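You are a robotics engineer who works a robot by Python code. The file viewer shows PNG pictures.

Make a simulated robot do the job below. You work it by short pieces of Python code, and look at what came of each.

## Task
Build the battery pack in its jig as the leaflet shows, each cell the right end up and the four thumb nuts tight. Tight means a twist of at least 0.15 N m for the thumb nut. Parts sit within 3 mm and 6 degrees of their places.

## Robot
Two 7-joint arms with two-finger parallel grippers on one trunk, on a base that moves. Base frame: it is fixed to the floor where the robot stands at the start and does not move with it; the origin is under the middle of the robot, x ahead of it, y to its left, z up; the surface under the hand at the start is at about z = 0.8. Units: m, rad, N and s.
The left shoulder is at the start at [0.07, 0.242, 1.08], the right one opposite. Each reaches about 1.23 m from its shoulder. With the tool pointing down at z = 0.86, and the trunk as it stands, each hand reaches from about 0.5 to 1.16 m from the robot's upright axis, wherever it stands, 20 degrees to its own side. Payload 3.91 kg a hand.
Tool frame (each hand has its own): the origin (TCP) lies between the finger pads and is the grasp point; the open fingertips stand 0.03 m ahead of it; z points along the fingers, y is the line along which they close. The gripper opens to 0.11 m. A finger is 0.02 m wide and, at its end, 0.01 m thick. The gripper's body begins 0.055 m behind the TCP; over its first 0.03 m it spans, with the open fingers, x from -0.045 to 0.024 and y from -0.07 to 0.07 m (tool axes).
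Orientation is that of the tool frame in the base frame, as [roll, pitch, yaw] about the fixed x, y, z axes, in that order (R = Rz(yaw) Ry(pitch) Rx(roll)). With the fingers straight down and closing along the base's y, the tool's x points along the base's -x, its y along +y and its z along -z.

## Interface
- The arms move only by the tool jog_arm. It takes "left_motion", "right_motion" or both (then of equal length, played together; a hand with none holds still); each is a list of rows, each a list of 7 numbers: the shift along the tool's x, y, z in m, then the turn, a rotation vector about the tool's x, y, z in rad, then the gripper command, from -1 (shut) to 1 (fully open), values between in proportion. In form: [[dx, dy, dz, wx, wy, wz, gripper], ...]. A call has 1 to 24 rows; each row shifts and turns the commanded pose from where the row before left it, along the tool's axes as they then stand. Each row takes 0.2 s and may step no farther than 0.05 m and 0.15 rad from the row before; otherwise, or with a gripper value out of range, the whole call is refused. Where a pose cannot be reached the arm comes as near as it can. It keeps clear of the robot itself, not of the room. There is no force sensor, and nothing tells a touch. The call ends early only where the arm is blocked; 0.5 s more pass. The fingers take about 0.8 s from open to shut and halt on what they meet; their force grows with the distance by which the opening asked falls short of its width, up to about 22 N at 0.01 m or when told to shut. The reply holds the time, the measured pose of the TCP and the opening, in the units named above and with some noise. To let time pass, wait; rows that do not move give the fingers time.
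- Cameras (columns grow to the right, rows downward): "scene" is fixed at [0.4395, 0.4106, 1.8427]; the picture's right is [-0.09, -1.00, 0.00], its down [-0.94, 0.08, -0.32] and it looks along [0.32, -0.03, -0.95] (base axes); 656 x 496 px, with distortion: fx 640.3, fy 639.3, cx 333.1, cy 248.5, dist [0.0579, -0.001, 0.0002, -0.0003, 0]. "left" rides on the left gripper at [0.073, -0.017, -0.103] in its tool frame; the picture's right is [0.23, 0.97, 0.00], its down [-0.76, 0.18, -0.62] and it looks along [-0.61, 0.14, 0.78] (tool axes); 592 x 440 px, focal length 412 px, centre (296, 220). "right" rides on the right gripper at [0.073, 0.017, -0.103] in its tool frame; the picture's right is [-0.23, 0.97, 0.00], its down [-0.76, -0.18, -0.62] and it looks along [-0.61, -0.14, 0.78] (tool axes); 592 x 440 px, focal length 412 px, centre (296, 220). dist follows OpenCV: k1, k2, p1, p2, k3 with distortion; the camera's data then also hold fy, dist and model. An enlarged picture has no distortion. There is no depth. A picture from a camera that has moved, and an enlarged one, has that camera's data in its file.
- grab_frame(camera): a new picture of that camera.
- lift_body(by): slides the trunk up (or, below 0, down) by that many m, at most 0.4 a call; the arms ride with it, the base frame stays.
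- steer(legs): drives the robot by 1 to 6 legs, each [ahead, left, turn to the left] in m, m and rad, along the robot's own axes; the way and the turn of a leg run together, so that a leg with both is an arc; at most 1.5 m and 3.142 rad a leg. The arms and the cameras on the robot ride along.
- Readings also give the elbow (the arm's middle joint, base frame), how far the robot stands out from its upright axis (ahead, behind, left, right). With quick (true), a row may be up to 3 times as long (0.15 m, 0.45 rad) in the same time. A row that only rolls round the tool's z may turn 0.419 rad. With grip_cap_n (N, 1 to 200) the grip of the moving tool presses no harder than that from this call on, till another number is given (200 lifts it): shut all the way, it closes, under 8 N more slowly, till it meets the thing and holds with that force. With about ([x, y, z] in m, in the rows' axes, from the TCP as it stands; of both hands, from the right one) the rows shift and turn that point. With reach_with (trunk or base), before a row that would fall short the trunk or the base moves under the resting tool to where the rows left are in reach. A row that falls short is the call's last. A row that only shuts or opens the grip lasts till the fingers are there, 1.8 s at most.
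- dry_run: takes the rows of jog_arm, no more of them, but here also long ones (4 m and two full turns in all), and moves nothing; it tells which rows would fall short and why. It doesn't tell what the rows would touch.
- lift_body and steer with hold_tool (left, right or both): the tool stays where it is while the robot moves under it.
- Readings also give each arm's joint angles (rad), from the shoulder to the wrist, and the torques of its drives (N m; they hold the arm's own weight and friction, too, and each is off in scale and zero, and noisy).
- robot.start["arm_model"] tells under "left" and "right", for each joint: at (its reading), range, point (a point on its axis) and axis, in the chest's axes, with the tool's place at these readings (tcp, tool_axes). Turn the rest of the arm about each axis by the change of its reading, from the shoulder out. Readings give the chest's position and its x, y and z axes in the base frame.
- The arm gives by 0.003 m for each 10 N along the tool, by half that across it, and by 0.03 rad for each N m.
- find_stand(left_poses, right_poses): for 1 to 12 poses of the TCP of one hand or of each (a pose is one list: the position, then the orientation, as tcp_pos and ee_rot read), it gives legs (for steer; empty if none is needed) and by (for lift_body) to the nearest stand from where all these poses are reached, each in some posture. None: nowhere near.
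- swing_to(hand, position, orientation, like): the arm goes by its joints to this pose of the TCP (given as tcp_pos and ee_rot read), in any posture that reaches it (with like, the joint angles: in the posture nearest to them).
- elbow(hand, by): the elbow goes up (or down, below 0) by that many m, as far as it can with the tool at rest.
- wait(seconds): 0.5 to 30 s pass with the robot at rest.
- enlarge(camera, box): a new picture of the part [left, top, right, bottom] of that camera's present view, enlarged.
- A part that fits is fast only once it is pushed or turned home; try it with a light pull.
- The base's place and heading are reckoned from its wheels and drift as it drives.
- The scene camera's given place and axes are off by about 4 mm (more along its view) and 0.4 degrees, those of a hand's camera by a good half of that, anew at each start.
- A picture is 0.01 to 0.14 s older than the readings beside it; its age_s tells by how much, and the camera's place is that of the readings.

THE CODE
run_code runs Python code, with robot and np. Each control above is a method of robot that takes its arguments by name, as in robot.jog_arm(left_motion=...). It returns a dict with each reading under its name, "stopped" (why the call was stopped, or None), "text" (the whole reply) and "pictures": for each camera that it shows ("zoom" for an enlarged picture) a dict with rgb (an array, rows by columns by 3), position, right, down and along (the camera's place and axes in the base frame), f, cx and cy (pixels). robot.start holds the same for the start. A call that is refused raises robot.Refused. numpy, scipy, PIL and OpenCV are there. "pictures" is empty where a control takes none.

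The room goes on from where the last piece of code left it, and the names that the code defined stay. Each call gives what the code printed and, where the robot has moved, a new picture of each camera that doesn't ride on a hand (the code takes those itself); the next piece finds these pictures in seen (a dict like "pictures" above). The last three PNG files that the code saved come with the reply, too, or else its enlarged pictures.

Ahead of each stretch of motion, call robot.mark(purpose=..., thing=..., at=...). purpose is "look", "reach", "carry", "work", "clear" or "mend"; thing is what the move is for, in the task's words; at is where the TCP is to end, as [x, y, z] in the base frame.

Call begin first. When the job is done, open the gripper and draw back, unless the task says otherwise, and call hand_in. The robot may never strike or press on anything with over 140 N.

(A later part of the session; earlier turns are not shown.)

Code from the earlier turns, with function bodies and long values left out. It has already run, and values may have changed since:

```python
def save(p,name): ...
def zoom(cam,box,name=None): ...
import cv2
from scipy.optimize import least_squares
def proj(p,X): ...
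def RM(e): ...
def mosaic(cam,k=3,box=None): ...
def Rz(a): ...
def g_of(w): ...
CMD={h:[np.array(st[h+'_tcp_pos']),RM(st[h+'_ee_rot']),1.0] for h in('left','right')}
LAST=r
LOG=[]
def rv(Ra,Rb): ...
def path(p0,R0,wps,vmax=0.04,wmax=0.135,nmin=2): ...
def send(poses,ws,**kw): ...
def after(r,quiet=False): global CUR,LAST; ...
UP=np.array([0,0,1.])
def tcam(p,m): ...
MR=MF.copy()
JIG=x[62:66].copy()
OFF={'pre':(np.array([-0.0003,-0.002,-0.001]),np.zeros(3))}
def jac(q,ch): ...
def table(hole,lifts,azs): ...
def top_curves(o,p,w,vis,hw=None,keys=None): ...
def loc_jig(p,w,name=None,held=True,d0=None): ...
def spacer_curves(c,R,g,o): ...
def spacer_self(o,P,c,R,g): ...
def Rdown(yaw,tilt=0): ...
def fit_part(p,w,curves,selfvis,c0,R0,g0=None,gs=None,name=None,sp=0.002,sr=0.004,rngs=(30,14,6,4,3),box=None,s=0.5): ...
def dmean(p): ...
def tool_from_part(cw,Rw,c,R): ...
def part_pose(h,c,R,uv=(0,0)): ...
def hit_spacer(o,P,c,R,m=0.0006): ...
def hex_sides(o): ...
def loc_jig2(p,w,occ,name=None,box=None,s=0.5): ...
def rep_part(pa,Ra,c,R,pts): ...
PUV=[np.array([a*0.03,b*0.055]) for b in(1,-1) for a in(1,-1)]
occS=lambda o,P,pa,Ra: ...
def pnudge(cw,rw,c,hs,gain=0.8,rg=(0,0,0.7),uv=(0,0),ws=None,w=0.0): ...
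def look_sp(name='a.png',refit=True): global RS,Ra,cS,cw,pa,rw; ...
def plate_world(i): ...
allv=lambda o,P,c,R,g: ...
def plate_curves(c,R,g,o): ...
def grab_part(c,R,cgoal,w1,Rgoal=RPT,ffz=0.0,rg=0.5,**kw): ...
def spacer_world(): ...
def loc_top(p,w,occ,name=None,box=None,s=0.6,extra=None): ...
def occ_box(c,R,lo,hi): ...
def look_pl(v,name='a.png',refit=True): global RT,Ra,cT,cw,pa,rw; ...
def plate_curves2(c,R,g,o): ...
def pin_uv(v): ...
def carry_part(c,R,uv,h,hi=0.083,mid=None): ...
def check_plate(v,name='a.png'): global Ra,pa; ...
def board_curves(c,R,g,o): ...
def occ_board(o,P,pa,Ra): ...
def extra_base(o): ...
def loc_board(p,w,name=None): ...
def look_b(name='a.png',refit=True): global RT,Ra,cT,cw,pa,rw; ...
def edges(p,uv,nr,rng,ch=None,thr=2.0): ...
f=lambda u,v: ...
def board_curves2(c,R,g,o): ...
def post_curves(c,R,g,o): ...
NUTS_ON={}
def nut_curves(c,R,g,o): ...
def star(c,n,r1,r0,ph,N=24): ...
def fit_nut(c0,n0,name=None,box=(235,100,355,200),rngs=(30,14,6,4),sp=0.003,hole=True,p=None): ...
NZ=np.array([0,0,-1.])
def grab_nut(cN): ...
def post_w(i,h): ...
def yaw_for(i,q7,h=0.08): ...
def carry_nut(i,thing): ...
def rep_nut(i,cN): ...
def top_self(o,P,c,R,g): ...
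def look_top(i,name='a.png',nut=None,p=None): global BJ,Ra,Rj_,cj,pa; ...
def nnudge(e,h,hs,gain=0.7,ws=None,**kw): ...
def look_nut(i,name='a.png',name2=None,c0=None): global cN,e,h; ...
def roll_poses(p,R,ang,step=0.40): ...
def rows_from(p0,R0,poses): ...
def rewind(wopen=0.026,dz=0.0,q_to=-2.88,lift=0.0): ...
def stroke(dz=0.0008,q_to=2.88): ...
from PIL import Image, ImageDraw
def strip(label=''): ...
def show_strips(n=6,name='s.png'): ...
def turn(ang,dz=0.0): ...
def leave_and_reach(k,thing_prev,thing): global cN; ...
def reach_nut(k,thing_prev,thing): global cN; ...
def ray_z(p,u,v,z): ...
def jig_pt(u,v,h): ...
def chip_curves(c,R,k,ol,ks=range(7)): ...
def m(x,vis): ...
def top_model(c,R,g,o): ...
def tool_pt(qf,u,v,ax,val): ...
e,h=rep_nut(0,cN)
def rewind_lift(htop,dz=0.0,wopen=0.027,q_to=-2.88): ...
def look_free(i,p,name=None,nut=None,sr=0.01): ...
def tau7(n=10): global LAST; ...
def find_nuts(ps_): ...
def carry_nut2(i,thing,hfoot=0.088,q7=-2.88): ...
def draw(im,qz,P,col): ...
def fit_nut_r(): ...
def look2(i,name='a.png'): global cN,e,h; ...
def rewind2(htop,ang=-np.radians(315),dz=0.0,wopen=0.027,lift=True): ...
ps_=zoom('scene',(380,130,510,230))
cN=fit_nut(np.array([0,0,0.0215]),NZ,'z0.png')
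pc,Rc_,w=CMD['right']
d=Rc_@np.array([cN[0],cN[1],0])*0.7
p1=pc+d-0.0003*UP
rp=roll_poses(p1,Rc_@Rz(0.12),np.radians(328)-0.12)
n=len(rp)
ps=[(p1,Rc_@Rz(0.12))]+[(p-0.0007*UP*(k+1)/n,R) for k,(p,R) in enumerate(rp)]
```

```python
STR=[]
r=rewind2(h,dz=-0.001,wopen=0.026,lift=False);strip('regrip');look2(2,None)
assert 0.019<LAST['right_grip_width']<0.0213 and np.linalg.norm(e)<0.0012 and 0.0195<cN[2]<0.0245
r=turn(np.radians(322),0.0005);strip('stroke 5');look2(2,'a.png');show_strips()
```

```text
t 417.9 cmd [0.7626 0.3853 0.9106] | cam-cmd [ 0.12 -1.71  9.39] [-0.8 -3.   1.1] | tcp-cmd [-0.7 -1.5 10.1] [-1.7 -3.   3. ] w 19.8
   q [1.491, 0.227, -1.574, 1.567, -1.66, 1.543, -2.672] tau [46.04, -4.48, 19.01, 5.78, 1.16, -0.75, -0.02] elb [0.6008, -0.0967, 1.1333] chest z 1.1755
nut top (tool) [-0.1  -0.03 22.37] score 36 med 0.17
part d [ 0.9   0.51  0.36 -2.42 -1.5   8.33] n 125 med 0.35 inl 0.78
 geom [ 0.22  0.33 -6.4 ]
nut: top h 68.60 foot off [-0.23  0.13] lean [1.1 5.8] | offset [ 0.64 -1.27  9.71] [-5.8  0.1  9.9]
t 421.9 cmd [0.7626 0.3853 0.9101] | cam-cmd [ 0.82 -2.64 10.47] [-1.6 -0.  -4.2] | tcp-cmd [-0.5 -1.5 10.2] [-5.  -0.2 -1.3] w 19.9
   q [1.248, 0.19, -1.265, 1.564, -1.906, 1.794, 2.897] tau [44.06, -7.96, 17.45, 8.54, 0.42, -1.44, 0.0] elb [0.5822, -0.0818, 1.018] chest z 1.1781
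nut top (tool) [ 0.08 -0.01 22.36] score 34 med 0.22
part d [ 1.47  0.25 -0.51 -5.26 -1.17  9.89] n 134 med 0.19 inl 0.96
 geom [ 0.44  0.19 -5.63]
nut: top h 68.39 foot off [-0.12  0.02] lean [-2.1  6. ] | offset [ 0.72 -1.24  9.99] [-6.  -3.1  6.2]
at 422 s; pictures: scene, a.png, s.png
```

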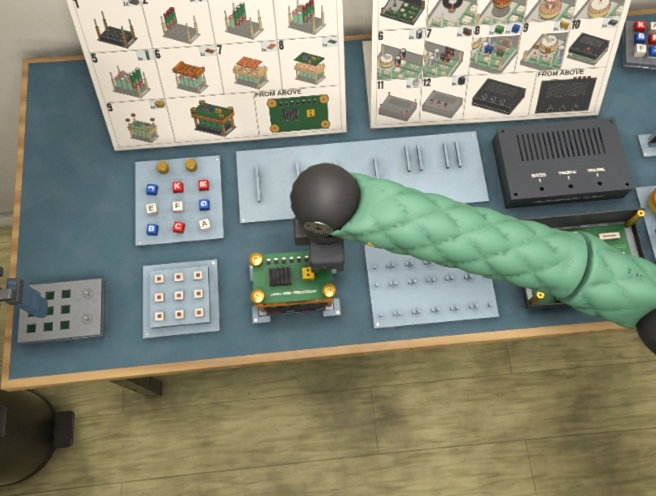

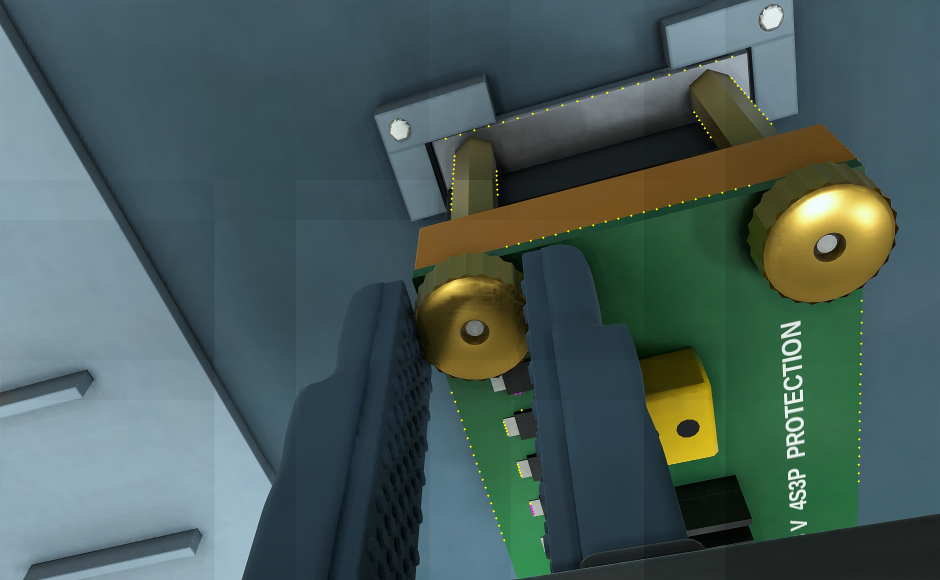

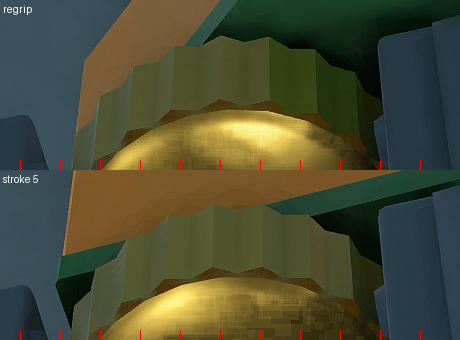

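```python
STR=[]
r=rewind2(h,ang=-np.radians(182),dz=-0.0003,wopen=0.026,lift=False);strip('regrip');cN=fit_nut_r()
assert 0.019<LAST['right_grip_width']<0.0213
r=turn(1.75,0.0001);strip('+1.75');show_strips()
```

```text
t 425.3 cmd [0.7626 0.3853 0.9098] | cam-cmd [-0.28 -2.03  9.3 ] [ 0.7 -4.3 -1.7] | tcp-cmd [ 1.6 -1.1  9.1] [-0.  -5.6 -1.8] w 19.9
   q [1.419, 0.225, -1.491, 1.567, -1.733, 1.607, -0.234] tau [46.1, -3.83, 19.37, 4.19, 0.39, -0.58, 0.01] elb [0.5978, -0.0963, 1.0982] chest z 1.178
nut top (tool) [-0.07 -0.01 21.18] score 36 med 0.29
t 426.7 cmd [0.7626 0.3853 0.9097] | cam-cmd [-0.43 -1.81  9.49] [-2.2 -0.3  5.9] | tcp-cmd [-1.2 -1.1  9.2] [-0.9 -2.9  8.2] w 19.6
   q [1.342, 0.213, -1.389, 1.566, -1.806, 1.693, 1.491] tau [45.44, -7.04, 17.44, 5.01, 0.22, -0.82, 0.06] elb [0.5911, -0.088, 1.0632] chest z 1.1768
at 427 s; pictures: scene, s.png
```

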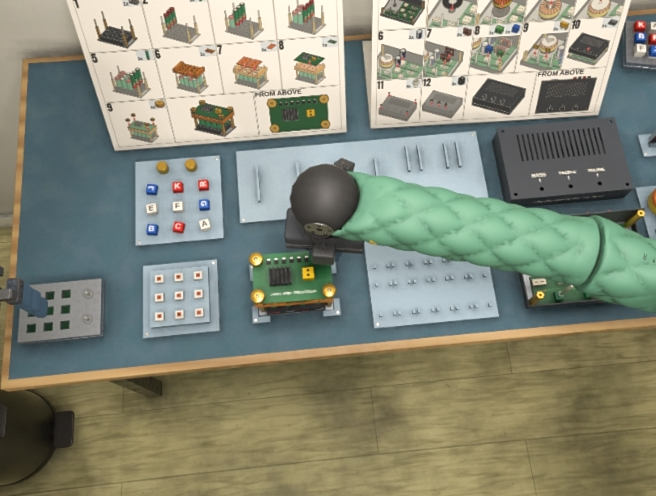

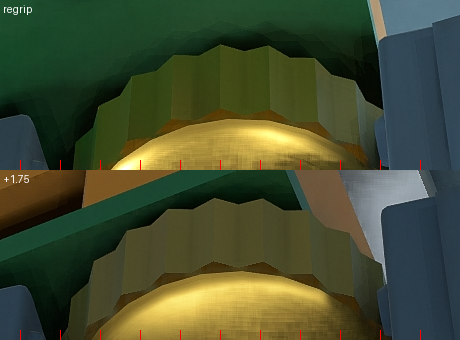

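```python
pn=zoom('scene',(380,130,510,230))
Image.fromarray(np.hstack([ps_['rgb'],pn['rgb']])).save('s.png')
zoom('scene',(460,90,656,330),'a.png')
save(robot.grab_frame(camera='scene')['pictures']['scene'],'b.png')
```

```text
at 427 s; pictures: s.png, a.png, b.png
```

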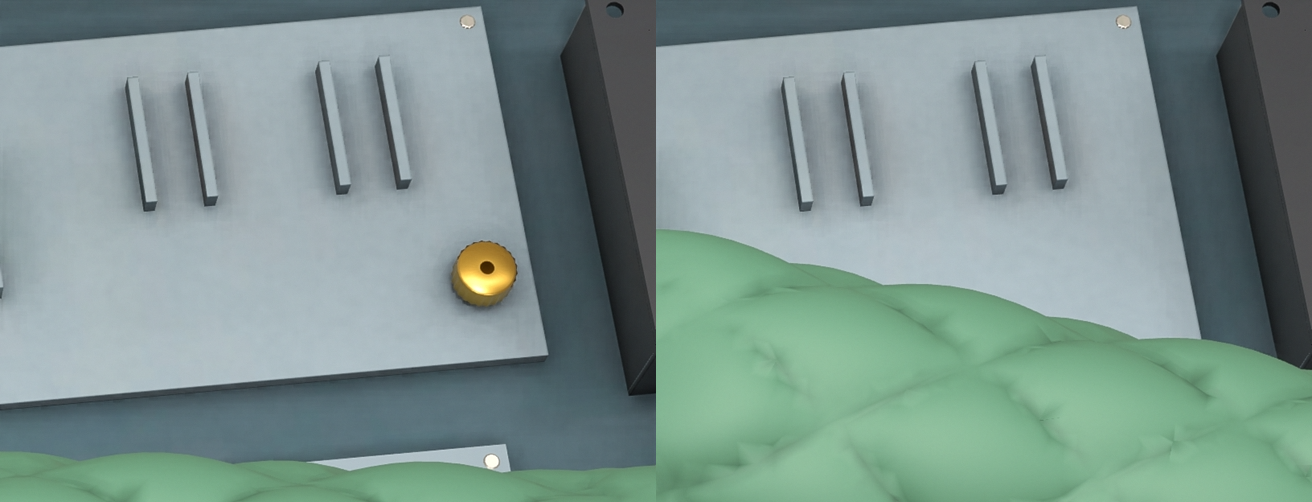

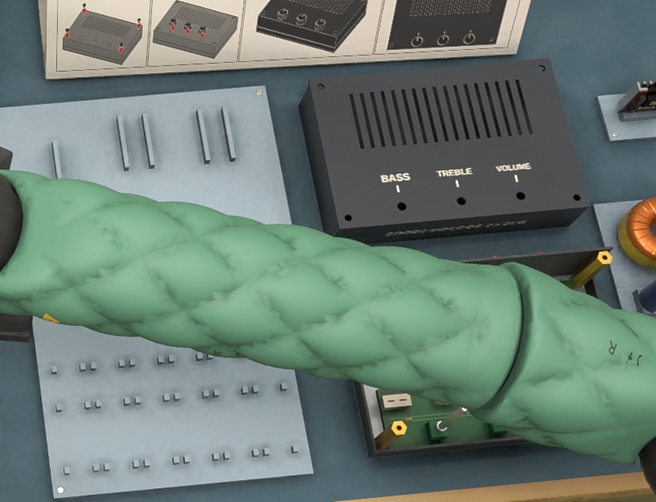

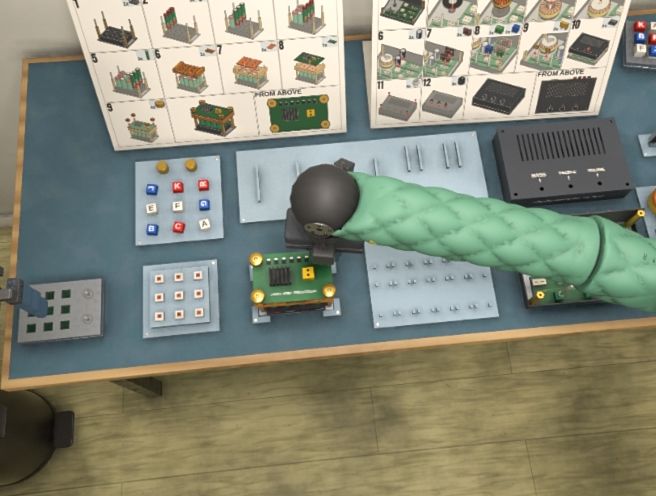

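```python
r=turn(0.45,0.0);strip('+0.45');show_strips()
```

```text
t 427.6 cmd [0.7626 0.3853 0.9097] | cam-cmd [ 0.18 -2.92  8.55] [2.8 0.6 5.7] | tcp-cmd [-1.  -1.1  9. ] [ 3.9 -0.1  4.2] w 20.9
   q [1.318, 0.211, -1.358, 1.566, -1.829, 1.714, 1.937] tau [45.31, -5.47, 17.17, 6.59, 0.36, -0.34, -0.03] elb [0.5877, -0.0921, 1.051] chest z 1.1767
at 428 s; pictures: scene, s.png
```

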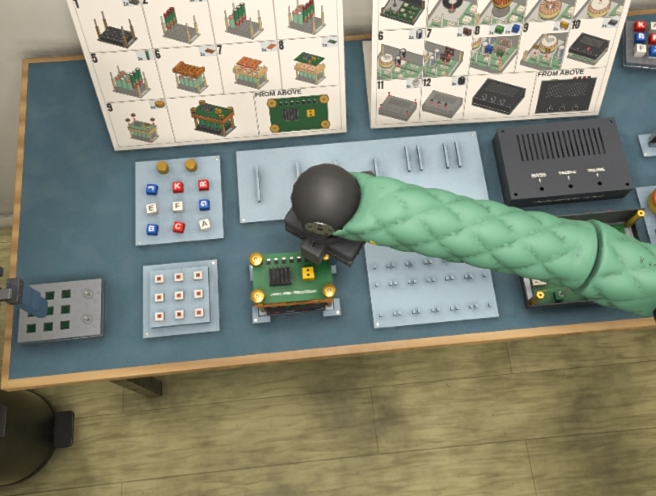

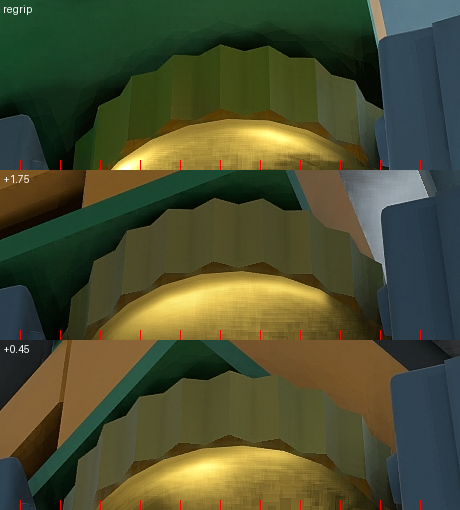

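```python
T=tau7(12)
print(LAST['right_joint angles'],LAST['right_ee_rot'])
```

```text
tau7 [ 0.04 -0.05 -0.11 -0.09 -0.05 -0.14 -0.03  0.13 -0.13 -0.1   0.03 -0.17] mean -0.056 +- 0.033 w [20.7 20.7 20.7 20.7 20.7 20.7 20.7 20.7 20.7 20.7 20.7 20.7]
[1.318, 0.211, -1.358, 1.566, -1.827, 1.714, 1.939] [-3.14, 0.002, -0.634]
at 434 s; pictures: scene
```

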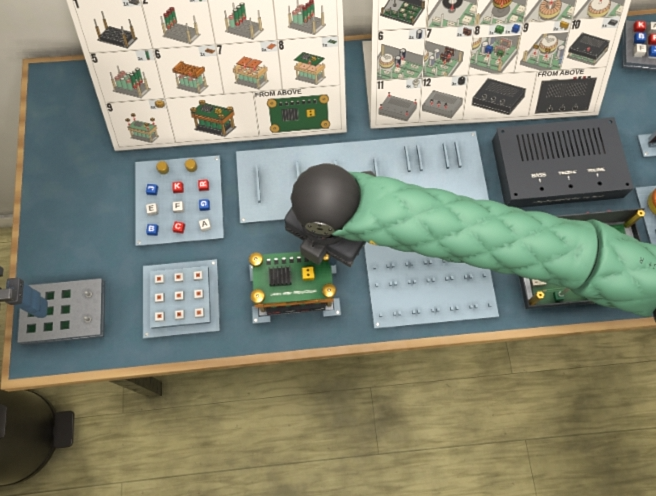

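```python
def slow(steps):
    p0,R0,_=CMD['right'];return send([(p0,R0@Rz(a)) for a in np.cumsum(steps)],[0.0]*len(steps))
r=slow([0.12,0.14,0.07,0.03,0.015,0.008]);strip('+0.383');T=tau7(12);strip('waited');show_strips(4)
```

```text
t 435.0 cmd [0.7626 0.3853 0.9097] | cam-cmd [ 0.45 -2.13  8.62] [-2.6 -0.9  7.7] | tcp-cmd [-1.2 -0.6  9.1] [-2.6 -4.5  7.2] w 20.0
   q [1.288, 0.202, -1.323, 1.566, -1.866, 1.747, 2.307] tau [46.91, -4.34, 19.65, 6.77, 0.22, -0.48, 0.17] elb [0.5868, -0.0885, 1.0371] chest z 1.1781
tau7 [ 0.02  0.15 -0.03  0.05  0.24 -0.17  0.06 -0.01 -0.05 -0.16  0.1   0.17] mean 0.031 +- 0.033 w [19.9 19.9 19.9 19.9 19.9 19.9 19.9 19.9 19.9 19.9 19.9 19.9]
at 441 s; pictures: scene, s.png
```

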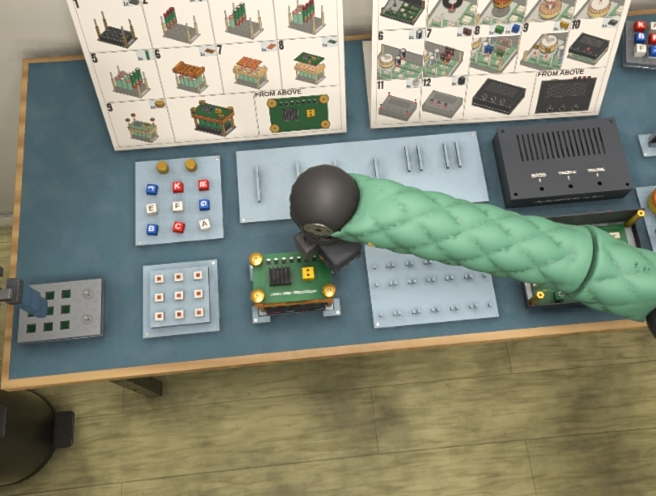

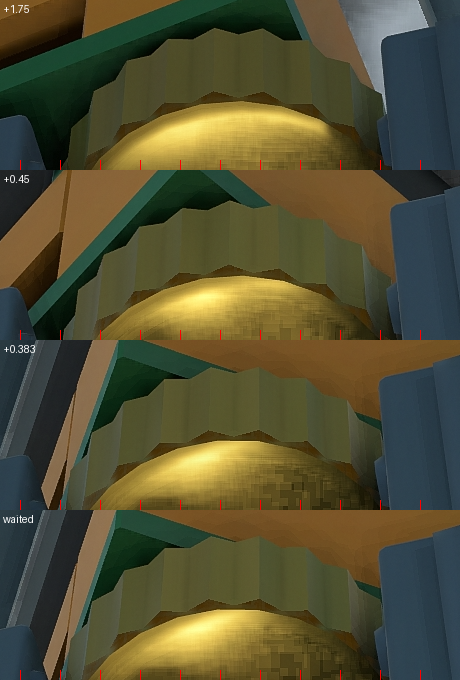

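```python
print('lag after move',np.round(rv(LOG[-1]['tcp'][1],CMD['right'][1])*1000,1),'q',LOG[-1]['q'])
print('lag after wait',np.round(rv(RM(LAST['right_ee_rot']),CMD['right'][1])*1000,1),'q',LAST['right_joint angles'])
pA=CUR;pB=robot.grab_frame(camera='right')['pictures']['right']
print(pA.keys(),pA.get('age_s'),pB.get('age_s'))
def flow_rot(pA,pB):
    g=lambda p:cv2.GaussianBlur(cv2.cvtColor(p['rgb'],cv2.COLOR_RGB2GRAY),(0,0),0.8)
    a,b=g(pA),g(pB);m=np.zeros_like(a);m[:235]=255;m[100:,140:450]=0
    f=cv2.goodFeaturesToTrack(a,200,0.02,6,mask=m);f2,st,_=cv2.calcOpticalFlowPyrLK(a,b,f,None,winSize=(15,15),maxLevel=2)
    f=f[st[:,0]==1,0];f2=f2[st[:,0]==1,0];q=tcam(pA,MR)
    def pl(uv):
        d=np.array(q['along'])+np.outer((uv[:,0]-q['cx'])/q['f'],q['right'])+np.outer((uv[:,1]-q['cy'])/q['f'],q['down']);o=np.array(q['position']);return (o+d*((0.06-o[2])/d[:,2])[:,None])[:,:2]
    A,B=pl(f),pl(f2)
    s=least_squares(lambda x:(B-A-x[:2]-x[2]*np.stack([-A[:,1],A[:,0]],1)).ravel()*1e4,np.zeros(3),loss='cauchy',x_scale=1e-3)
    return len(A),np.round(s.x*1000,2),np.median(abs(s.fun))/10
print(flow_rot(pA,pB))
Image.fromarray(np.hstack([pA['rgb'],pB['rgb']])).save('a.png')
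```

```text
lag after move [-2.6 -4.5  7.2] q [1.288, 0.202, -1.323, 1.566, -1.866, 1.747, 2.307]
lag after wait [-1.8 -7.5  3.2] q [1.288, 0.202, -1.323, 1.567, -1.868, 1.747, 2.314]
dict_keys(['position', 'right', 'down', 'along', 'f', 'cx', 'cy', 'age_s', 'rgb']) 0.122 0.113
(45, array([ -0.11,   0.37, -14.56]), np.float64(0.08116673487163764))
at 441 s; pictures: a.png
```

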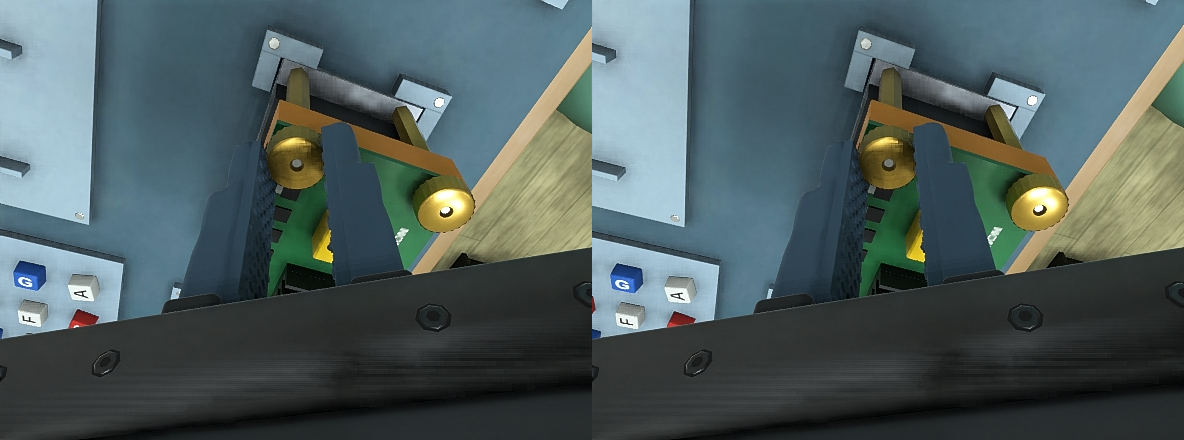

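```python
rec=[]
p0,R0,_=CMD['right']
for k in range(14):
    r=robot.jog_arm(right_motion=[[0,0,0,0,0,0.009,-1]])
    R0=R0@Rz(0.009);rec.append((r['time_s'],r['right_joint torques'][6],r['right_grip_width']*1000,rv(RM(r['right_ee_rot']),R0)[2]*1000,r['right_joint angles'][6]))
CMD['right']=[p0,R0,0.0];LAST=r
rec=np.array(rec);print(np.round(rec,3));print('mean',rec[:,1].mean()+0.07,rec[3:,1].mean()+0.07)
strip('slow');show_strips(3)
```

```text
[[441.5     0.05   19.9    10.243   2.318]
 [441.8     0.03   19.9     9.235   2.327]
 [442.2     0.01   19.9     6.238   2.339]
 [442.8     0.13   20.      6.237   2.346]
 [443.1     0.29   19.7    10.233   2.349]
 [443.5     0.21   19.8    10.239   2.36 ]
 [443.8     0.12   19.8    11.234   2.368]
 [444.1     0.04   19.8    11.237   2.377]
 [444.4    -0.02   19.8     6.238   2.388]
 [444.8     0.28   19.8     6.232   2.398]
 [445.3     0.07   19.9     1.231   2.41 ]
 [445.6     0.17   19.9     9.233   2.414]
 [446.1     0.22   19.9     5.233   2.426]
 [446.4     0.14   19.9    10.233   2.429]]
mean 0.1942857142857143 0.22
at 446 s; pictures: scene, s.png
```

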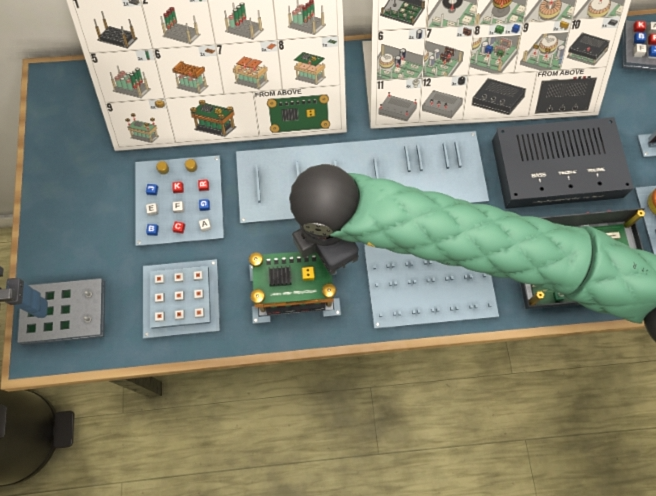

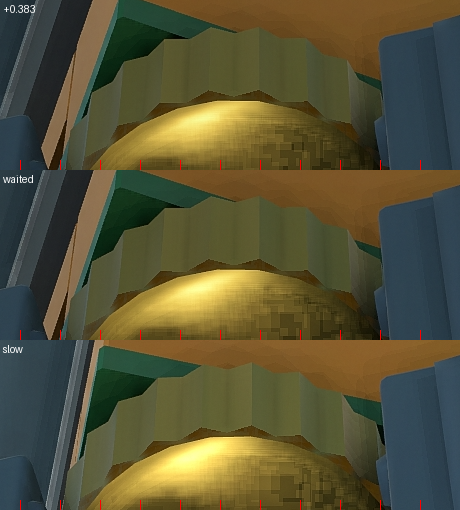

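```python
def creep(n,step,wstop=None,g=-1):
    global LAST
    rec=[];p0,R0,w=CMD['right']
    for k in range(n):
        r=robot.jog_arm(right_motion=[[0,0,0,0,0,step,g]])
        R0=R0@Rz(step);rec.append((r['time_s'],r['right_joint torques'][6],r['right_grip_width']*1000,rv(RM(r['right_ee_rot']),R0)[2]*1000,r['right_joint angles'][6]))
        if wstop and rec[-1][2]>=wstop: break
    CMD['right']=[p0,R0,w];LAST=r;rec=np.array(rec);print(np.round(rec,3));print('mean twist %.3f +- %.3f'%(rec[:,1].mean()+0.07,0.115/np.sqrt(len(rec))),'lag %.1f'%rec[:,3].mean());return rec
rec2=creep(24,0.012,wstop=20.35)
strip('slow 2');show_strips(3)
```

```text
[[446.9     0.22   19.9     7.241   2.443]
 [447.3     0.03   19.9     7.226   2.454]
 [447.6     0.03   19.9     9.229   2.464]
 [448.1     0.14   19.9     4.232   2.482]
 [448.5     0.13   19.9     3.231   2.494]
 [448.9     0.04   19.9     5.233   2.505]
 [449.3     0.05   19.9     3.231   2.517]
 [449.7    -0.05   20.      4.233   2.529]
 [450.1     0.17   20.4     4.232   2.539]]
mean twist 0.154 +- 0.038 lag 5.3
at 450 s; pictures: scene, s.png
```

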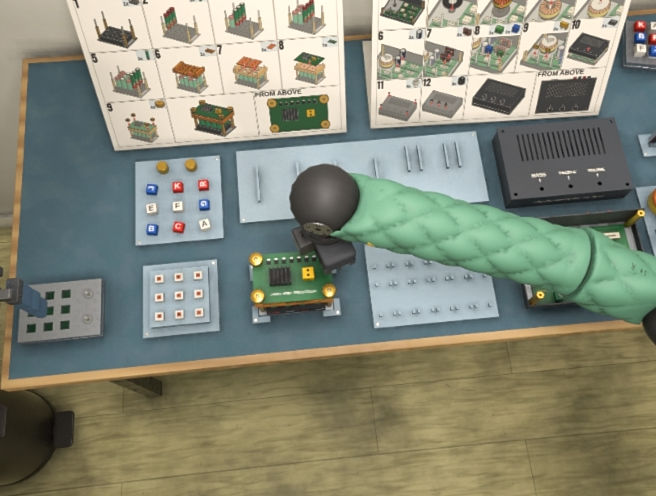

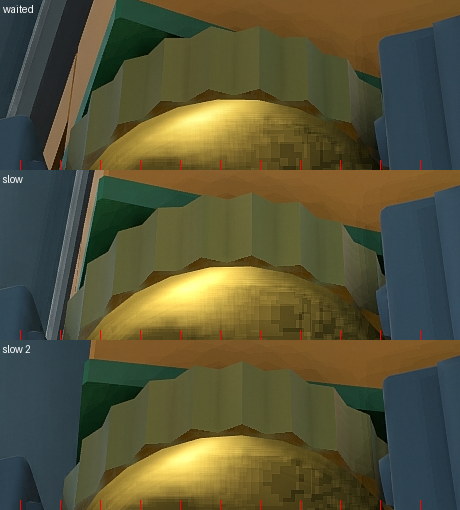

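```python
p0,R0,_=CMD['right']
pC=mosaic('right',4,[60,0,530,290])
r=send([(p0,R0)],[0.026])
rec3=creep(22,-0.009,g=g_of(0.026))
strip('open');show_strips(3)
```

```text
t 450.7 cmd [0.7626 0.3853 0.9097] | cam-cmd [-0.2  -4.41  9.31] [-2.7 -0.1 -6.3] | tcp-cmd [-0.4 -2.5  8.5] [-4.6  0.2 -4.8] w 26.0
   q [1.271, 0.199, -1.302, 1.566, -1.88, 1.765, 2.55] tau [47.61, -5.85, 19.93, 8.03, 0.26, -0.47, 0.1] elb [0.5812, -0.0792, 1.0291] chest z 1.1781
[[451.1    -0.22   26.     -5.775   2.541]
 [451.5    -0.18   26.     -5.772   2.532]
 [452.1     0.04   26.     -0.768   2.52 ]
 [452.9    -0.11   26.     -0.77    2.51 ]
 [453.4     0.02   26.     -0.769   2.501]
 [453.9    -0.2    26.     -1.77    2.494]
 [454.4    -0.26   26.     -1.772   2.484]
 [454.9     0.18   26.     -1.75    2.478]
 [455.3    -0.24   26.     -2.766   2.468]
 [455.8    -0.06   26.     -0.767   2.459]
 [456.3     0.12   26.     -0.769   2.45 ]
 [456.8    -0.04   26.     -1.768   2.442]
 [457.5     0.13   26.     -2.767   2.433]
 [458.     -0.05   26.     -1.768   2.424]
 [458.5    -0.12   26.     -0.769   2.416]
 [459.      0.02   26.     -0.775   2.407]
 [459.5    -0.1    26.     -1.772   2.398]
 [460.     -0.2    26.     -1.767   2.388]
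 [460.4    -0.16   26.     -0.77    2.381]
 [461.1     0.03   26.     -2.765   2.372]
 [461.4     0.     26.     -3.768   2.361]
 [461.8     0.02   26.     -3.767   2.354]]
mean twist 0.007 +- 0.025 lag -2.1
at 462 s; pictures: scene, s.png
```

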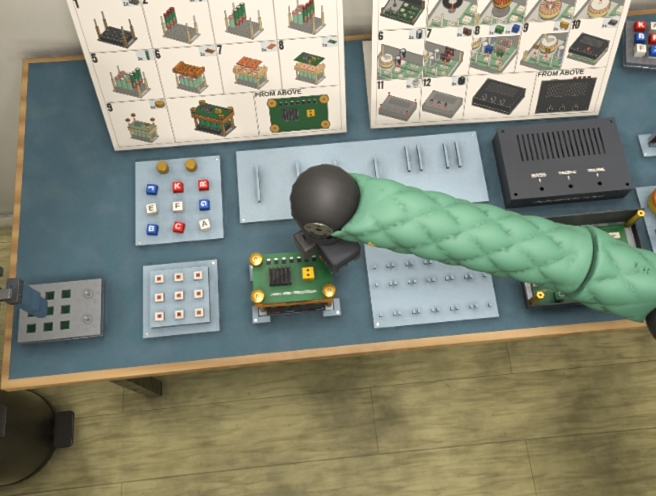

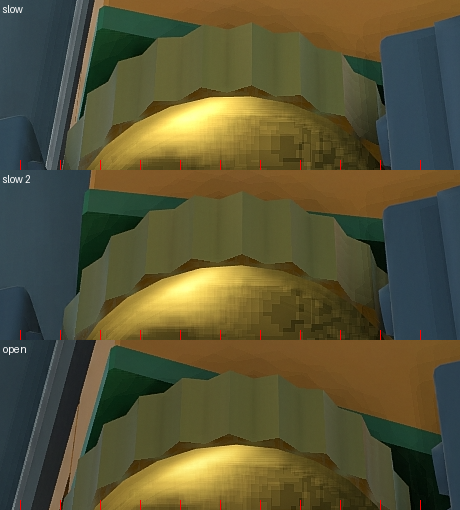

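```python
cN=fit_nut_r()
def knurl(cN,p=None,name=None):
    """phase of the knurl teeth about the nut axis in the tool frame, deg, mod 15 (0 = flats square to the pads, + = nut leads clockwise)"""
    p=zoom('right',(245,108,335,175)) if p is None else p;q=tcam(p,MR)
    im=cv2.GaussianBlur(p['rgb'].astype(np.float32),(0,0),0.8);th=np.radians(np.arange(-35,62,0.25))
    best=None
    def cur(ph,x):
        k=np.arange(-3,5);A=np.radians(7.5+ph+15*k);out=[]
        for a in A:
            T=cN+np.array([x[1]*np.cos(a),x[1]*np.sin(a),x[0]])
            for s in(1,-1):
                b=a+s*np.radians(7.5);V=cN+np.array([x[2]*np.cos(b),x[2]*np.sin(b),x[0]]);out.append(T+np.outer(np.linspace(0.1,0.9,5),V-T))
        return np.concatenate(out)
    g=np.sqrt(sum(cv2.Sobel(im[...,c],cv2.CV_32F,1,0)**2+cv2.Sobel(im[...,c],cv2.CV_32F,0,1)**2 for c in range(3)));g=cv2.GaussianBlur(np.sqrt(g),(0,0),0.8)
    def sc(ph,x):
        uv=proj(q,cur(ph,x)).astype(np.float32);return cv2.remap(g,uv[:,:1],uv[:,1:],cv2.INTER_LINEAR).mean()
    S=[(sc(ph,(z,0.011,0.0105)),ph,z) for ph in np.arange(-7.5,7.5,0.5) for z in np.arange(0.005,0.0081,0.0001)]
    s,ph,z=max(S)
    from scipy.optimize import minimize
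    o=minimize(lambda v:-sc(v[0],(v[1]/1000,v[2]/1000,v[3]/1000)),[ph,z*1000,11,10.5],method='Nelder-Mead',options=dict(initial_simplex=np.array([ph,z*1000,11,10.5])+np.vstack([np.zeros(4),np.diag([0.4,0.1,0.1,0.1])]),maxiter=150))
    v=o.x;print('knurl phase %.1f deg'%v[0],np.round(v[1:],2),'score %.1f'%-o.fun)
    if name:
        im2=p['rgb'].copy();draw(im2,q,cur(v[0],v[1:]/1000),(255,0,0));Image.fromarray(im2).save(name)
    return v[0]
ph=knurl(cN,name='a.png')
```

```text
nut top (tool) [ 0.6  -0.03 21.62] score 48 med 0.19
knurl phase -11.6 deg [ 8.91 11.04 10.54] score 10.8
at 462 s; pictures: a.png
```

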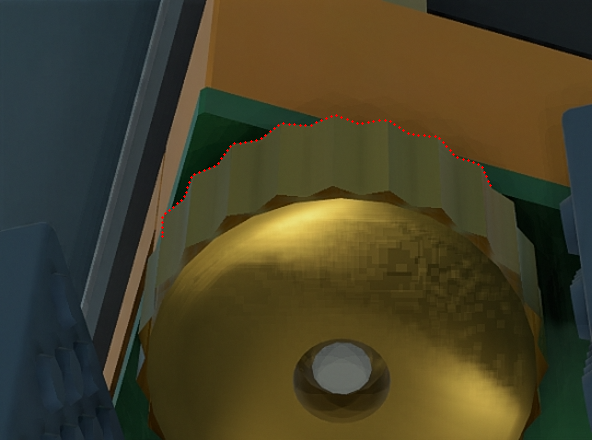

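```python
def snug(n,step,wrise=0.55):
    global LAST
    rec=[];p0,R0,w=CMD['right'];a=np.array([cN[0],cN[1],0.0]);w0=LAST['right_grip_width']*1000;tot=0
    for k in range(n):
        if LAST['right_joint angles'][6]+step>2.96: print('wrist at end');break
        d=a-Rz(step)@a
        r=robot.jog_arm(right_motion=[[float(d[0]),float(d[1]),0,0,0,step,-1]]);LAST=r
        p0=p0+R0@d;R0=R0@Rz(step);tot+=step;rec.append((r['time_s'],r['right_joint torques'][6],r['right_grip_width']*1000,rv(RM(r['right_ee_rot']),R0)[2]*1000,r['right_joint angles'][6]))
        w0=min(w0,rec[-1][2])
        if rec[-1][2]>=w0+wrise: break
    CMD['right']=[p0,R0,0.0];rec=np.array(rec);print(np.round(rec,3));print('turned %.1f deg; mean twist %.3f +- %.3f'%(np.degrees(tot),rec[:,1].mean()+0.07,0.115/np.sqrt(len(rec))),'lag %.1f'%rec[:,3].mean());return rec
def knurl(cN,p=None,name=None):
    from scipy.optimize import minimize
    p=zoom('right',(245,108,335,175)) if p is None else p;q=tcam(p,MR)
    im=cv2.GaussianBlur(p['rgb'].astype(np.float32),(0,0),0.8)
    def cur(ph,z):
        out=[]
        for a in np.radians(7.5+ph+15*np.arange(-3,5)):
            for zz in(z,):
                T=cN+np.array([0.011*np.cos(a),0.011*np.sin(a),zz])
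                for s in(1,-1):
                    b=a+s*np.radians(7.5);V=cN+np.array([0.0105*np.cos(b),0.0105*np.sin(b),zz]);out.append(T+np.outer(np.linspace(0.1,0.9,5),V-T))
        return np.concatenate(out)
    g=np.sqrt(sum(cv2.Sobel(im[...,c],cv2.CV_32F,1,0)**2+cv2.Sobel(im[...,c],cv2.CV_32F,0,1)**2 for c in range(3)));g=cv2.GaussianBlur(np.sqrt(g),(0,0),0.8)
    def sc(ph,z):
        uv=proj(q,cur(ph,z)).astype(np.float32);return cv2.remap(g,uv[:,:1],uv[:,1:],cv2.INTER_LINEAR).mean()
    s,ph,z=max((sc(ph,z),ph,z) for ph in np.arange(-7.5,7.5,0.25) for z in np.arange(0.0083,0.0096,0.0001))
    print('knurl phase %.2f deg'%ph,'z %.1f score %.1f'%(z*1000,s))
    if name:
        im2=p['rgb'].copy();draw(im2,q,cur(ph,z),(255,0,0));Image.fromarray(im2).save(name)
    return ph
STR=[]
p0,R0,_=CMD['right'];r=send([(p0,R0)],[0.0]);cN=fit_nut_r();ph0=knurl(cN);strip('grip')
rec4=snug(15,0.04);cN=fit_nut_r();ph1=knurl(cN,name='a.png');strip('snug');show_strips()
```

```text
t 462.4 cmd [0.7626 0.3853 0.9097] | cam-cmd [-0.7  -1.95  9.05] [-0.5 -2.3 -2.8] | tcp-cmd [-0.6 -1.4  7.9] [-2.  -1.5 -3.8] w 19.8
   q [1.285, 0.201, -1.319, 1.566, -1.868, 1.751, 2.356] tau [47.27, -4.68, 18.93, 6.05, 0.43, -0.34, 0.15] elb [0.5834, -0.0841, 1.0373] chest z 1.1782
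nut top (tool) [ 1.22 -0.   21.49] score 42 med 0.26
knurl phase 3.50 deg z 9.0 score 10.6
[[462.9    -0.23   19.8     3.232   2.388]
 [463.3     0.14   19.8     9.228   2.421]
 [463.9     0.     19.8     8.231   2.461]
 [464.4     0.17   20.     10.231   2.498]
 [464.8    -0.17   20.2    13.232   2.534]
 [465.3    -0.12   20.3     5.231   2.581]
 [465.8     0.16   20.5     1.227   2.621]]
turned 16.0 deg; mean twist 0.063 +- 0.043 lag 7.2
nut top (tool) [ 0.41  0.02 21.66] score 40 med 0.31
knurl phase 5.75 deg z 9.0 score 10.6
at 466 s; pictures: scene, a.png, s.png
```

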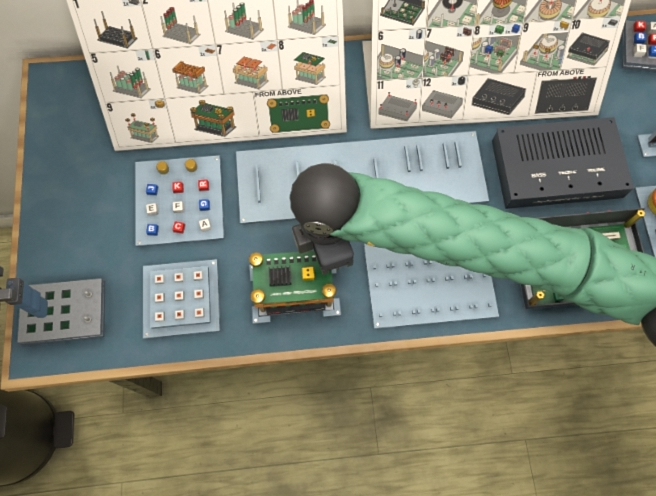

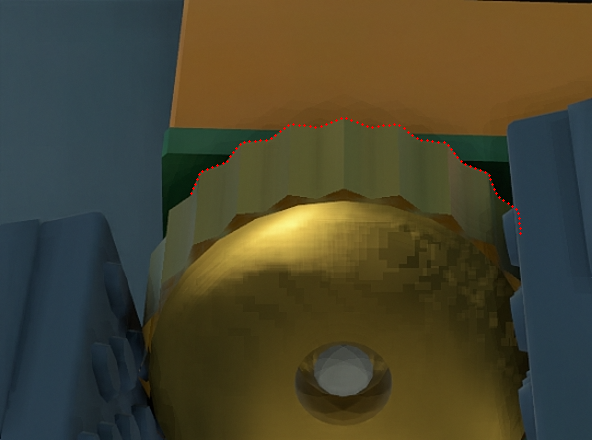

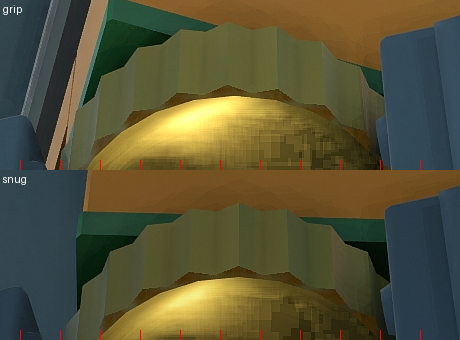

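```python
def yaw_of(R): return np.degrees(np.arctan2(-R[1,0],-R[0,0]))
print(yaw_of(Rdown(0.5)),yaw_of(CMD['right'][1]),LAST['right_joint angles'][6])
def log_at(t): return min(LOG,key=lambda l:abs(l['t']-t))
REL={3:log_at(253.5),0:log_at(316.9),1:log_at(373.5)}
for i,l in REL.items(): print(i,l['t'],l['cmd'][0],'yaw %.1f'%yaw_of(l['cmd'][1]),'w',l['w'])
def clear2d(i,yaw,w):
    a=np.radians(yaw)-JIG[3];ex=np.array([np.cos(a),np.sin(a)]);ey=np.array([-ex[1],ex[0]]);P=[]
    for s in(1,-1):
        for x in np.linspace(-0.01,0.01,11):
            for y in np.linspace(w/2,w/2+0.0105,6): P.append(PUV[i]+x*ex+s*y*ey)
    P=np.array(P);d=[]
    for lo,hi in(([-0.0137,0.003],[0.0143,0.036]),([-0.0098,-0.0355],[0.0098,-0.0158])):
        d.append(np.linalg.norm(np.maximum(np.maximum(np.array(lo)-P,P-np.array(hi)),0),axis=1).min())
    return np.round(min(d)*1000,1)
BACK={3:30,0:29,1:19}
for i in(3,1,0):
    y0=yaw_of(REL[i]['cmd'][1])+BACK[i]
    for k in range(-8,9):
        y=y0+45*k
        if 105<y<260: print(i,'yaw %.1f'%y,'open',clear2d(i,y,0.028),'after 20/35 deg',clear2d(i,y-20,0.027),clear2d(i,y-35,0.027))
```

```text
28.64788975654116 103.55418190168889 2.621
3 253.5 [0.7028 0.3848 0.9184] yaw -38.0 w 0.0211
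0 316.9 [0.7616 0.4949 0.9152] yaw -9.3 w 0.0209
1 373.5 [0.7026 0.4945 0.9125] yaw -92.9 w 0.0212
3 yaw 127.0 open 3.3 after 20/35 deg 3.1 8.9
3 yaw 172.0 open 6.7 after 20/35 deg 2.8 4.1
3 yaw 217.0 open 20.6 after 20/35 deg 14.9 10.7
1 yaw 106.1 open 13.1 after 20/35 deg 7.2 1.6
1 yaw 151.1 open 14.6 after 20/35 deg 20.2 15.8
1 yaw 196.1 open 0.1 after 20/35 deg 7.7 11.7
1 yaw 241.1 open 0.0 after 20/35 deg 1.0 0.5
0 yaw 109.7 open 1.5 after 20/35 deg 9.2 13.1
0 yaw 154.7 open 0.0 after 20/35 deg 0.8 0.0
0 yaw 199.7 open 11.1 after 20/35 deg 5.3 0.0
0 yaw 244.7 open 16.1 after 20/35 deg 18.1 13.7
at 466 s; pictures: none, as the robot has not moved
```

```python
NUTS_ON[2]=0.0683
def hop(i,yaw,thing_prev,thing,wopen=0.028):
    global cN
    p0,R0,_=CMD['right'];pt=np.r_[REL[i]['cmd'][0][:2],p0[2]+float(np.clip(0.0212-cN[2],-0.001,0.001))]
    y0=yaw_of(R0);dy=(yaw-y0+180)%360-180;Rt=R0@Rz(-np.radians(dy));L=0.018
    robot.mark(purpose='clear',thing=thing_prev,at=[float(v) for v in p0+OFF['td'][0]+L*UP])
    send([(p0,R0),(p0+0.6*L*UP,R0),(p0+L*UP,R0)],[0.027,0.027,wopen])
    robot.mark(purpose='reach',thing=thing,at=[float(v) for v in post_w(i,0.0683+0.0212)])
    ps=path(p0+L*UP,R0,[(pt+L*UP,Rt)],vmax=0.03,wmax=0.145,nmin=4)+[(pt+0.012*UP,Rt)]
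    send(ps,[wopen]*len(ps))
    cN=fit_nut(np.array([0,0,0.0332]),NZ,'a.png',box=(235,95,345,177),hole=False,rngs=(24,12,6,3))
def down_close():
    p0,R0,w0=CMD['right'];pt=p0+R0@(np.array([0.7*cN[0],0.7*cN[1],cN[2]-0.0212]))
    return send([(p0+0.6*(pt-p0),R0),(pt,R0),(pt,R0)],[w0,w0,0.0])
OFF['td']=(np.array([0.0005,-0.0012,0.009]),np.array([0.,-0.001,-0.001]))
hop(3,172.0,'fourth thumb nut','first thumb nut');ph=knurl(cN)
```

```text
t 467.2 cmd [0.7629 0.3855 0.9277] | cam-cmd [-0.39 -1.82  9.68] [-3.1  2.6  0.8] | tcp-cmd [-0.1 -1.1 10.2] [-5.7  1.3  0.2] w 27.4
   q [1.285, 0.194, -1.285, 1.566, -1.866, 1.787, 2.628] tau [45.11, -3.95, 18.68, 8.81, 0.16, -0.36, -0.04] elb [0.5879, -0.0804, 1.0395] chest z 1.1782
t 469.7 cmd [0.7028 0.3848 0.9212] | cam-cmd [-0.29 -1.43  9.12] [-3.6 -4.5 -0.4] | tcp-cmd [0.2 0.3 9.1] [-5.2 -5.3 -1.4] w 27.4
   q [1.33, 0.239, -1.386, 1.716, -1.801, 1.724, 1.573] tau [44.86, -4.12, 19.37, 6.16, 0.23, -0.5, -0.15] elb [0.5906, -0.1046, 1.0574] chest z 1.1782
nut top (tool) [ 0.94 -0.1  33.07] n 54 med 0.31 inl 0.98
knurl phase -0.25 deg z 9.0 score 10.9
at 470 s; pictures: scene, a.png
```

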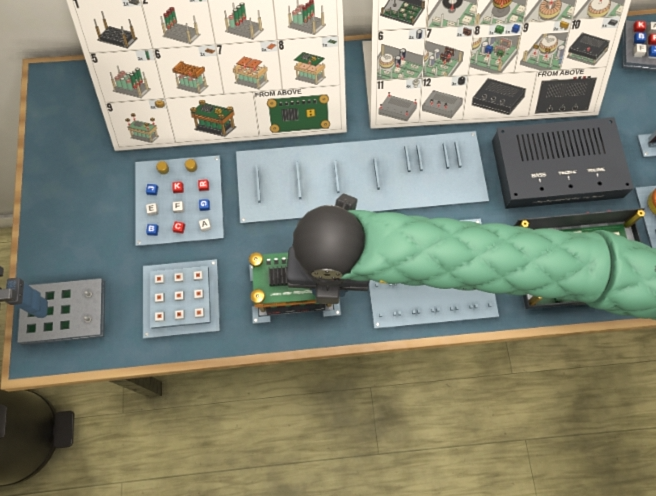

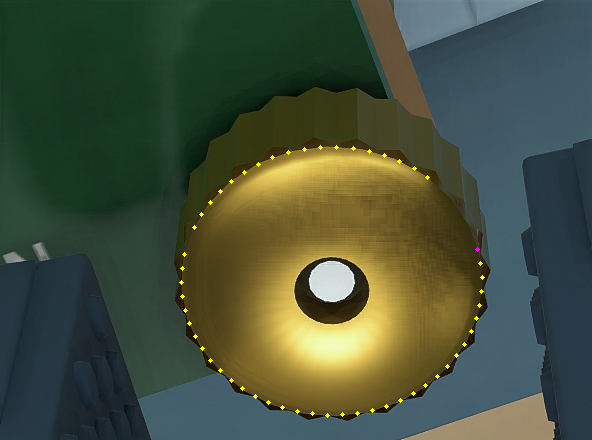

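```python
r=down_close();cN=fit_nut_r();ph0=knurl(cN);STR=[];strip('grip')
robot.mark(purpose='work',thing='first thumb nut',at=[float(v) for v in post_w(3,0.0683+0.0212)])
w=LAST['right_grip_width'];assert 0.019<w<0.0214
RECS={2:np.vstack([rec,rec2])}
def slow_pass(i):
    global cN
    pre=0.0
    if LAST['right_grip_width']>0.0204: pre=0.24;turn(pre);print('w',LAST['right_grip_width'])
    rr=snug(45,0.011,wrise=0.45);RECS[i]=rr
    cN=fit_nut_r();ph1=knurl(cN);strip('snug');show_strips();print('hand turned %.1f deg'%np.degrees(pre+0.011*len(rr)),'phase',ph0,'->',ph1)
slow_pass(3)
```

```text
t 470.9 cmd [0.7035 0.3848 0.9094] | cam-cmd [-1.07 -1.97  9.27] [ 2.5 -5.8 -1.9] | tcp-cmd [-2.2 -0.3  9.1] [ 2.1 -4.3 -1.4] w 20.9
   q [1.318, 0.243, -1.393, 1.712, -1.813, 1.709, 1.569] tau [45.01, -3.98, 19.59, 6.59, 0.4, -0.19, -0.11] elb [0.5837, -0.1061, 1.0508] chest z 1.1781
nut top (tool) [ 0.3  -0.05 20.95] score 41 med 0.40
knurl phase -0.25 deg z 9.0 score 11.1
t 471.7 cmd [0.7035 0.3848 0.9094] | cam-cmd [-1.63 -2.23  9.84] [ 2.3 -2.6  2.5] | tcp-cmd [-2.5 -0.1  9.1] [-0.9 -4.9  2.6] w 19.4
   q [1.304, 0.239, -1.375, 1.714, -1.824, 1.724, 1.801] tau [43.89, -2.15, 19.1, 6.65, 0.23, 0.25, -0.03] elb [0.5835, -0.1055, 1.0445] chest z 1.1781
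w 0.0194
[[472.1     0.1    19.6     2.627   1.81 ]
 [472.7     0.01   19.5     2.622   1.82 ]
 [473.4     0.12   19.6     1.626   1.834]
 [473.6     0.22   19.6     7.621   1.838]
 [474.1    -0.09   19.6     2.618   1.85 ]
 [474.5     0.19   19.6     6.617   1.859]
 [475.      0.07   19.6     5.618   1.873]
 [475.4     0.13   19.6     6.625   1.88 ]
 [475.9     0.25   19.6     5.622   1.894]
 [476.3    -0.12   19.6     3.617   1.906]
 [476.8     0.13   19.6     4.619   1.916]
 [477.4    -0.08   19.6     5.625   1.925]
 [477.8    -0.1    19.6     4.623   1.936]
 [478.3    -0.02   20.      1.621   1.95 ]]
turned 8.8 deg; mean twist 0.128 +- 0.031 lag 4.4
nut top (tool) [ 0.41 -0.06 21.25] score 39 med 0.28
knurl phase -2.75 deg z 9.1 score 10.5
hand turned 22.6 deg phase -0.25 -> -2.75
at 478 s; pictures: scene, s.png
```

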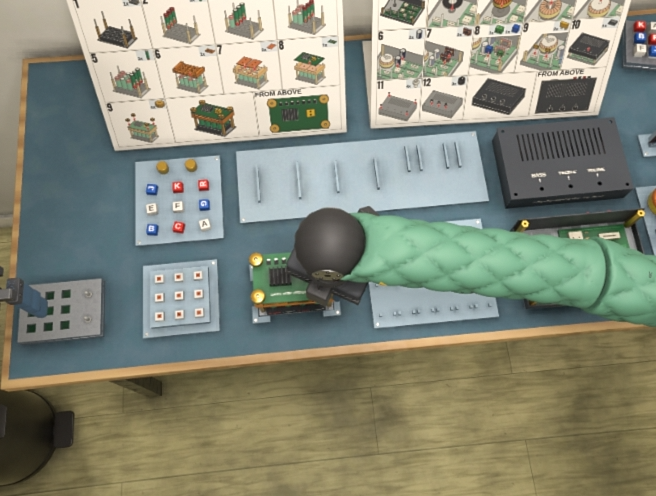

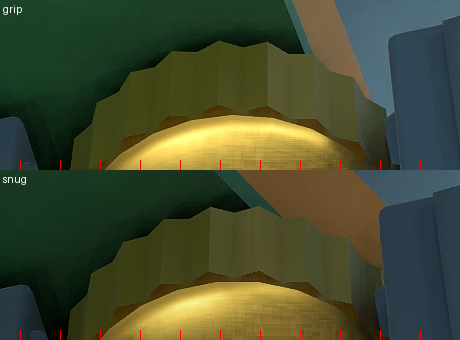

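```python
def snug(n,step,wstop=20.3):
    global LAST
    rec=[];p0,R0,w=CMD['right'];a=np.array([cN[0],cN[1],0.0]);tot=0
    for k in range(n):
        if LAST['right_joint angles'][6]+step>2.96: print('wrist at end');break
        d=a-Rz(step)@a
        r=robot.jog_arm(right_motion=[[float(d[0]),float(d[1]),0,0,0,step,-1]]);LAST=r
        p0=p0+R0@d;R0=R0@Rz(step);tot+=step;rec.append((r['time_s'],r['right_joint torques'][6],r['right_grip_width']*1000,rv(RM(r['right_ee_rot']),R0)[2]*1000,r['right_joint angles'][6]))
        if rec[-1][2]>=wstop: break
    CMD['right']=[p0,R0,0.0];rec=np.array(rec);print(np.round(rec,3));print('turned %.1f deg; mean twist %.3f +- %.3f'%(np.degrees(tot),rec[:,1].mean()+0.07,0.115/np.sqrt(len(rec))),'lag %.1f'%rec[:,3].mean());return rec
ph0=-2.75
rr=snug(30,0.009,wstop=20.35);RECS[3]=np.vstack([RECS[3],rr]);cN=fit_nut_r();ph1=knurl(cN);strip('snug 2');show_strips()
```

```text
[[478.7    -0.01   20.      4.625   1.957]
 [479.3     0.08   20.      1.627   1.969]
 [479.5     0.11   20.      8.627   1.97 ]
 [479.9    -0.04   20.      8.627   1.981]
 [480.3     0.04   20.      4.625   1.993]
 [480.7     0.     20.      7.624   1.998]
 [481.2     0.14   20.      6.618   2.009]
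 [481.6     0.07   20.      8.619   2.016]
 [482.1     0.04   20.      6.618   2.026]
 [482.5     0.05   20.      5.615   2.037]
 [483.      0.03   20.      2.628   2.046]
 [483.4     0.13   20.      7.626   2.051]
 [483.9     0.04   20.      5.625   2.063]
 [484.3     0.08   20.1     2.626   2.073]
 [484.8    -0.04   20.1     2.625   2.082]
 [485.2     0.05   20.1     7.617   2.084]
 [485.6     0.27   20.1     7.633   2.094]
 [485.9    -0.14   20.1     4.625   2.107]
 [486.3     0.01   20.      3.624   2.119]
 [486.5     0.2    20.      7.625   2.122]
 [486.9    -0.05   20.      6.622   2.131]
 [487.3    -0.07   20.      4.614   2.143]
 [487.7     0.23   20.      4.626   2.15 ]
 [488.      0.27   20.      4.623   2.159]
 [488.4     0.27   20.1     0.617   2.171]
 [488.8     0.07   20.1     7.618   2.176]
 [489.4    -0.11   20.1     0.627   2.192]
 [489.8     0.27   20.1     6.628   2.194]
 [490.3     0.06   20.2     2.632   2.21 ]
 [490.6     0.22   20.2     7.629   2.213]]
turned 15.5 deg; mean twist 0.146 +- 0.021 lag 5.4
nut top (tool) [ 0.25 -0.02 21.01] score 40 med 0.33
knurl phase -6.75 deg z 9.0 score 10.4
at 491 s; pictures: scene, s.png
```

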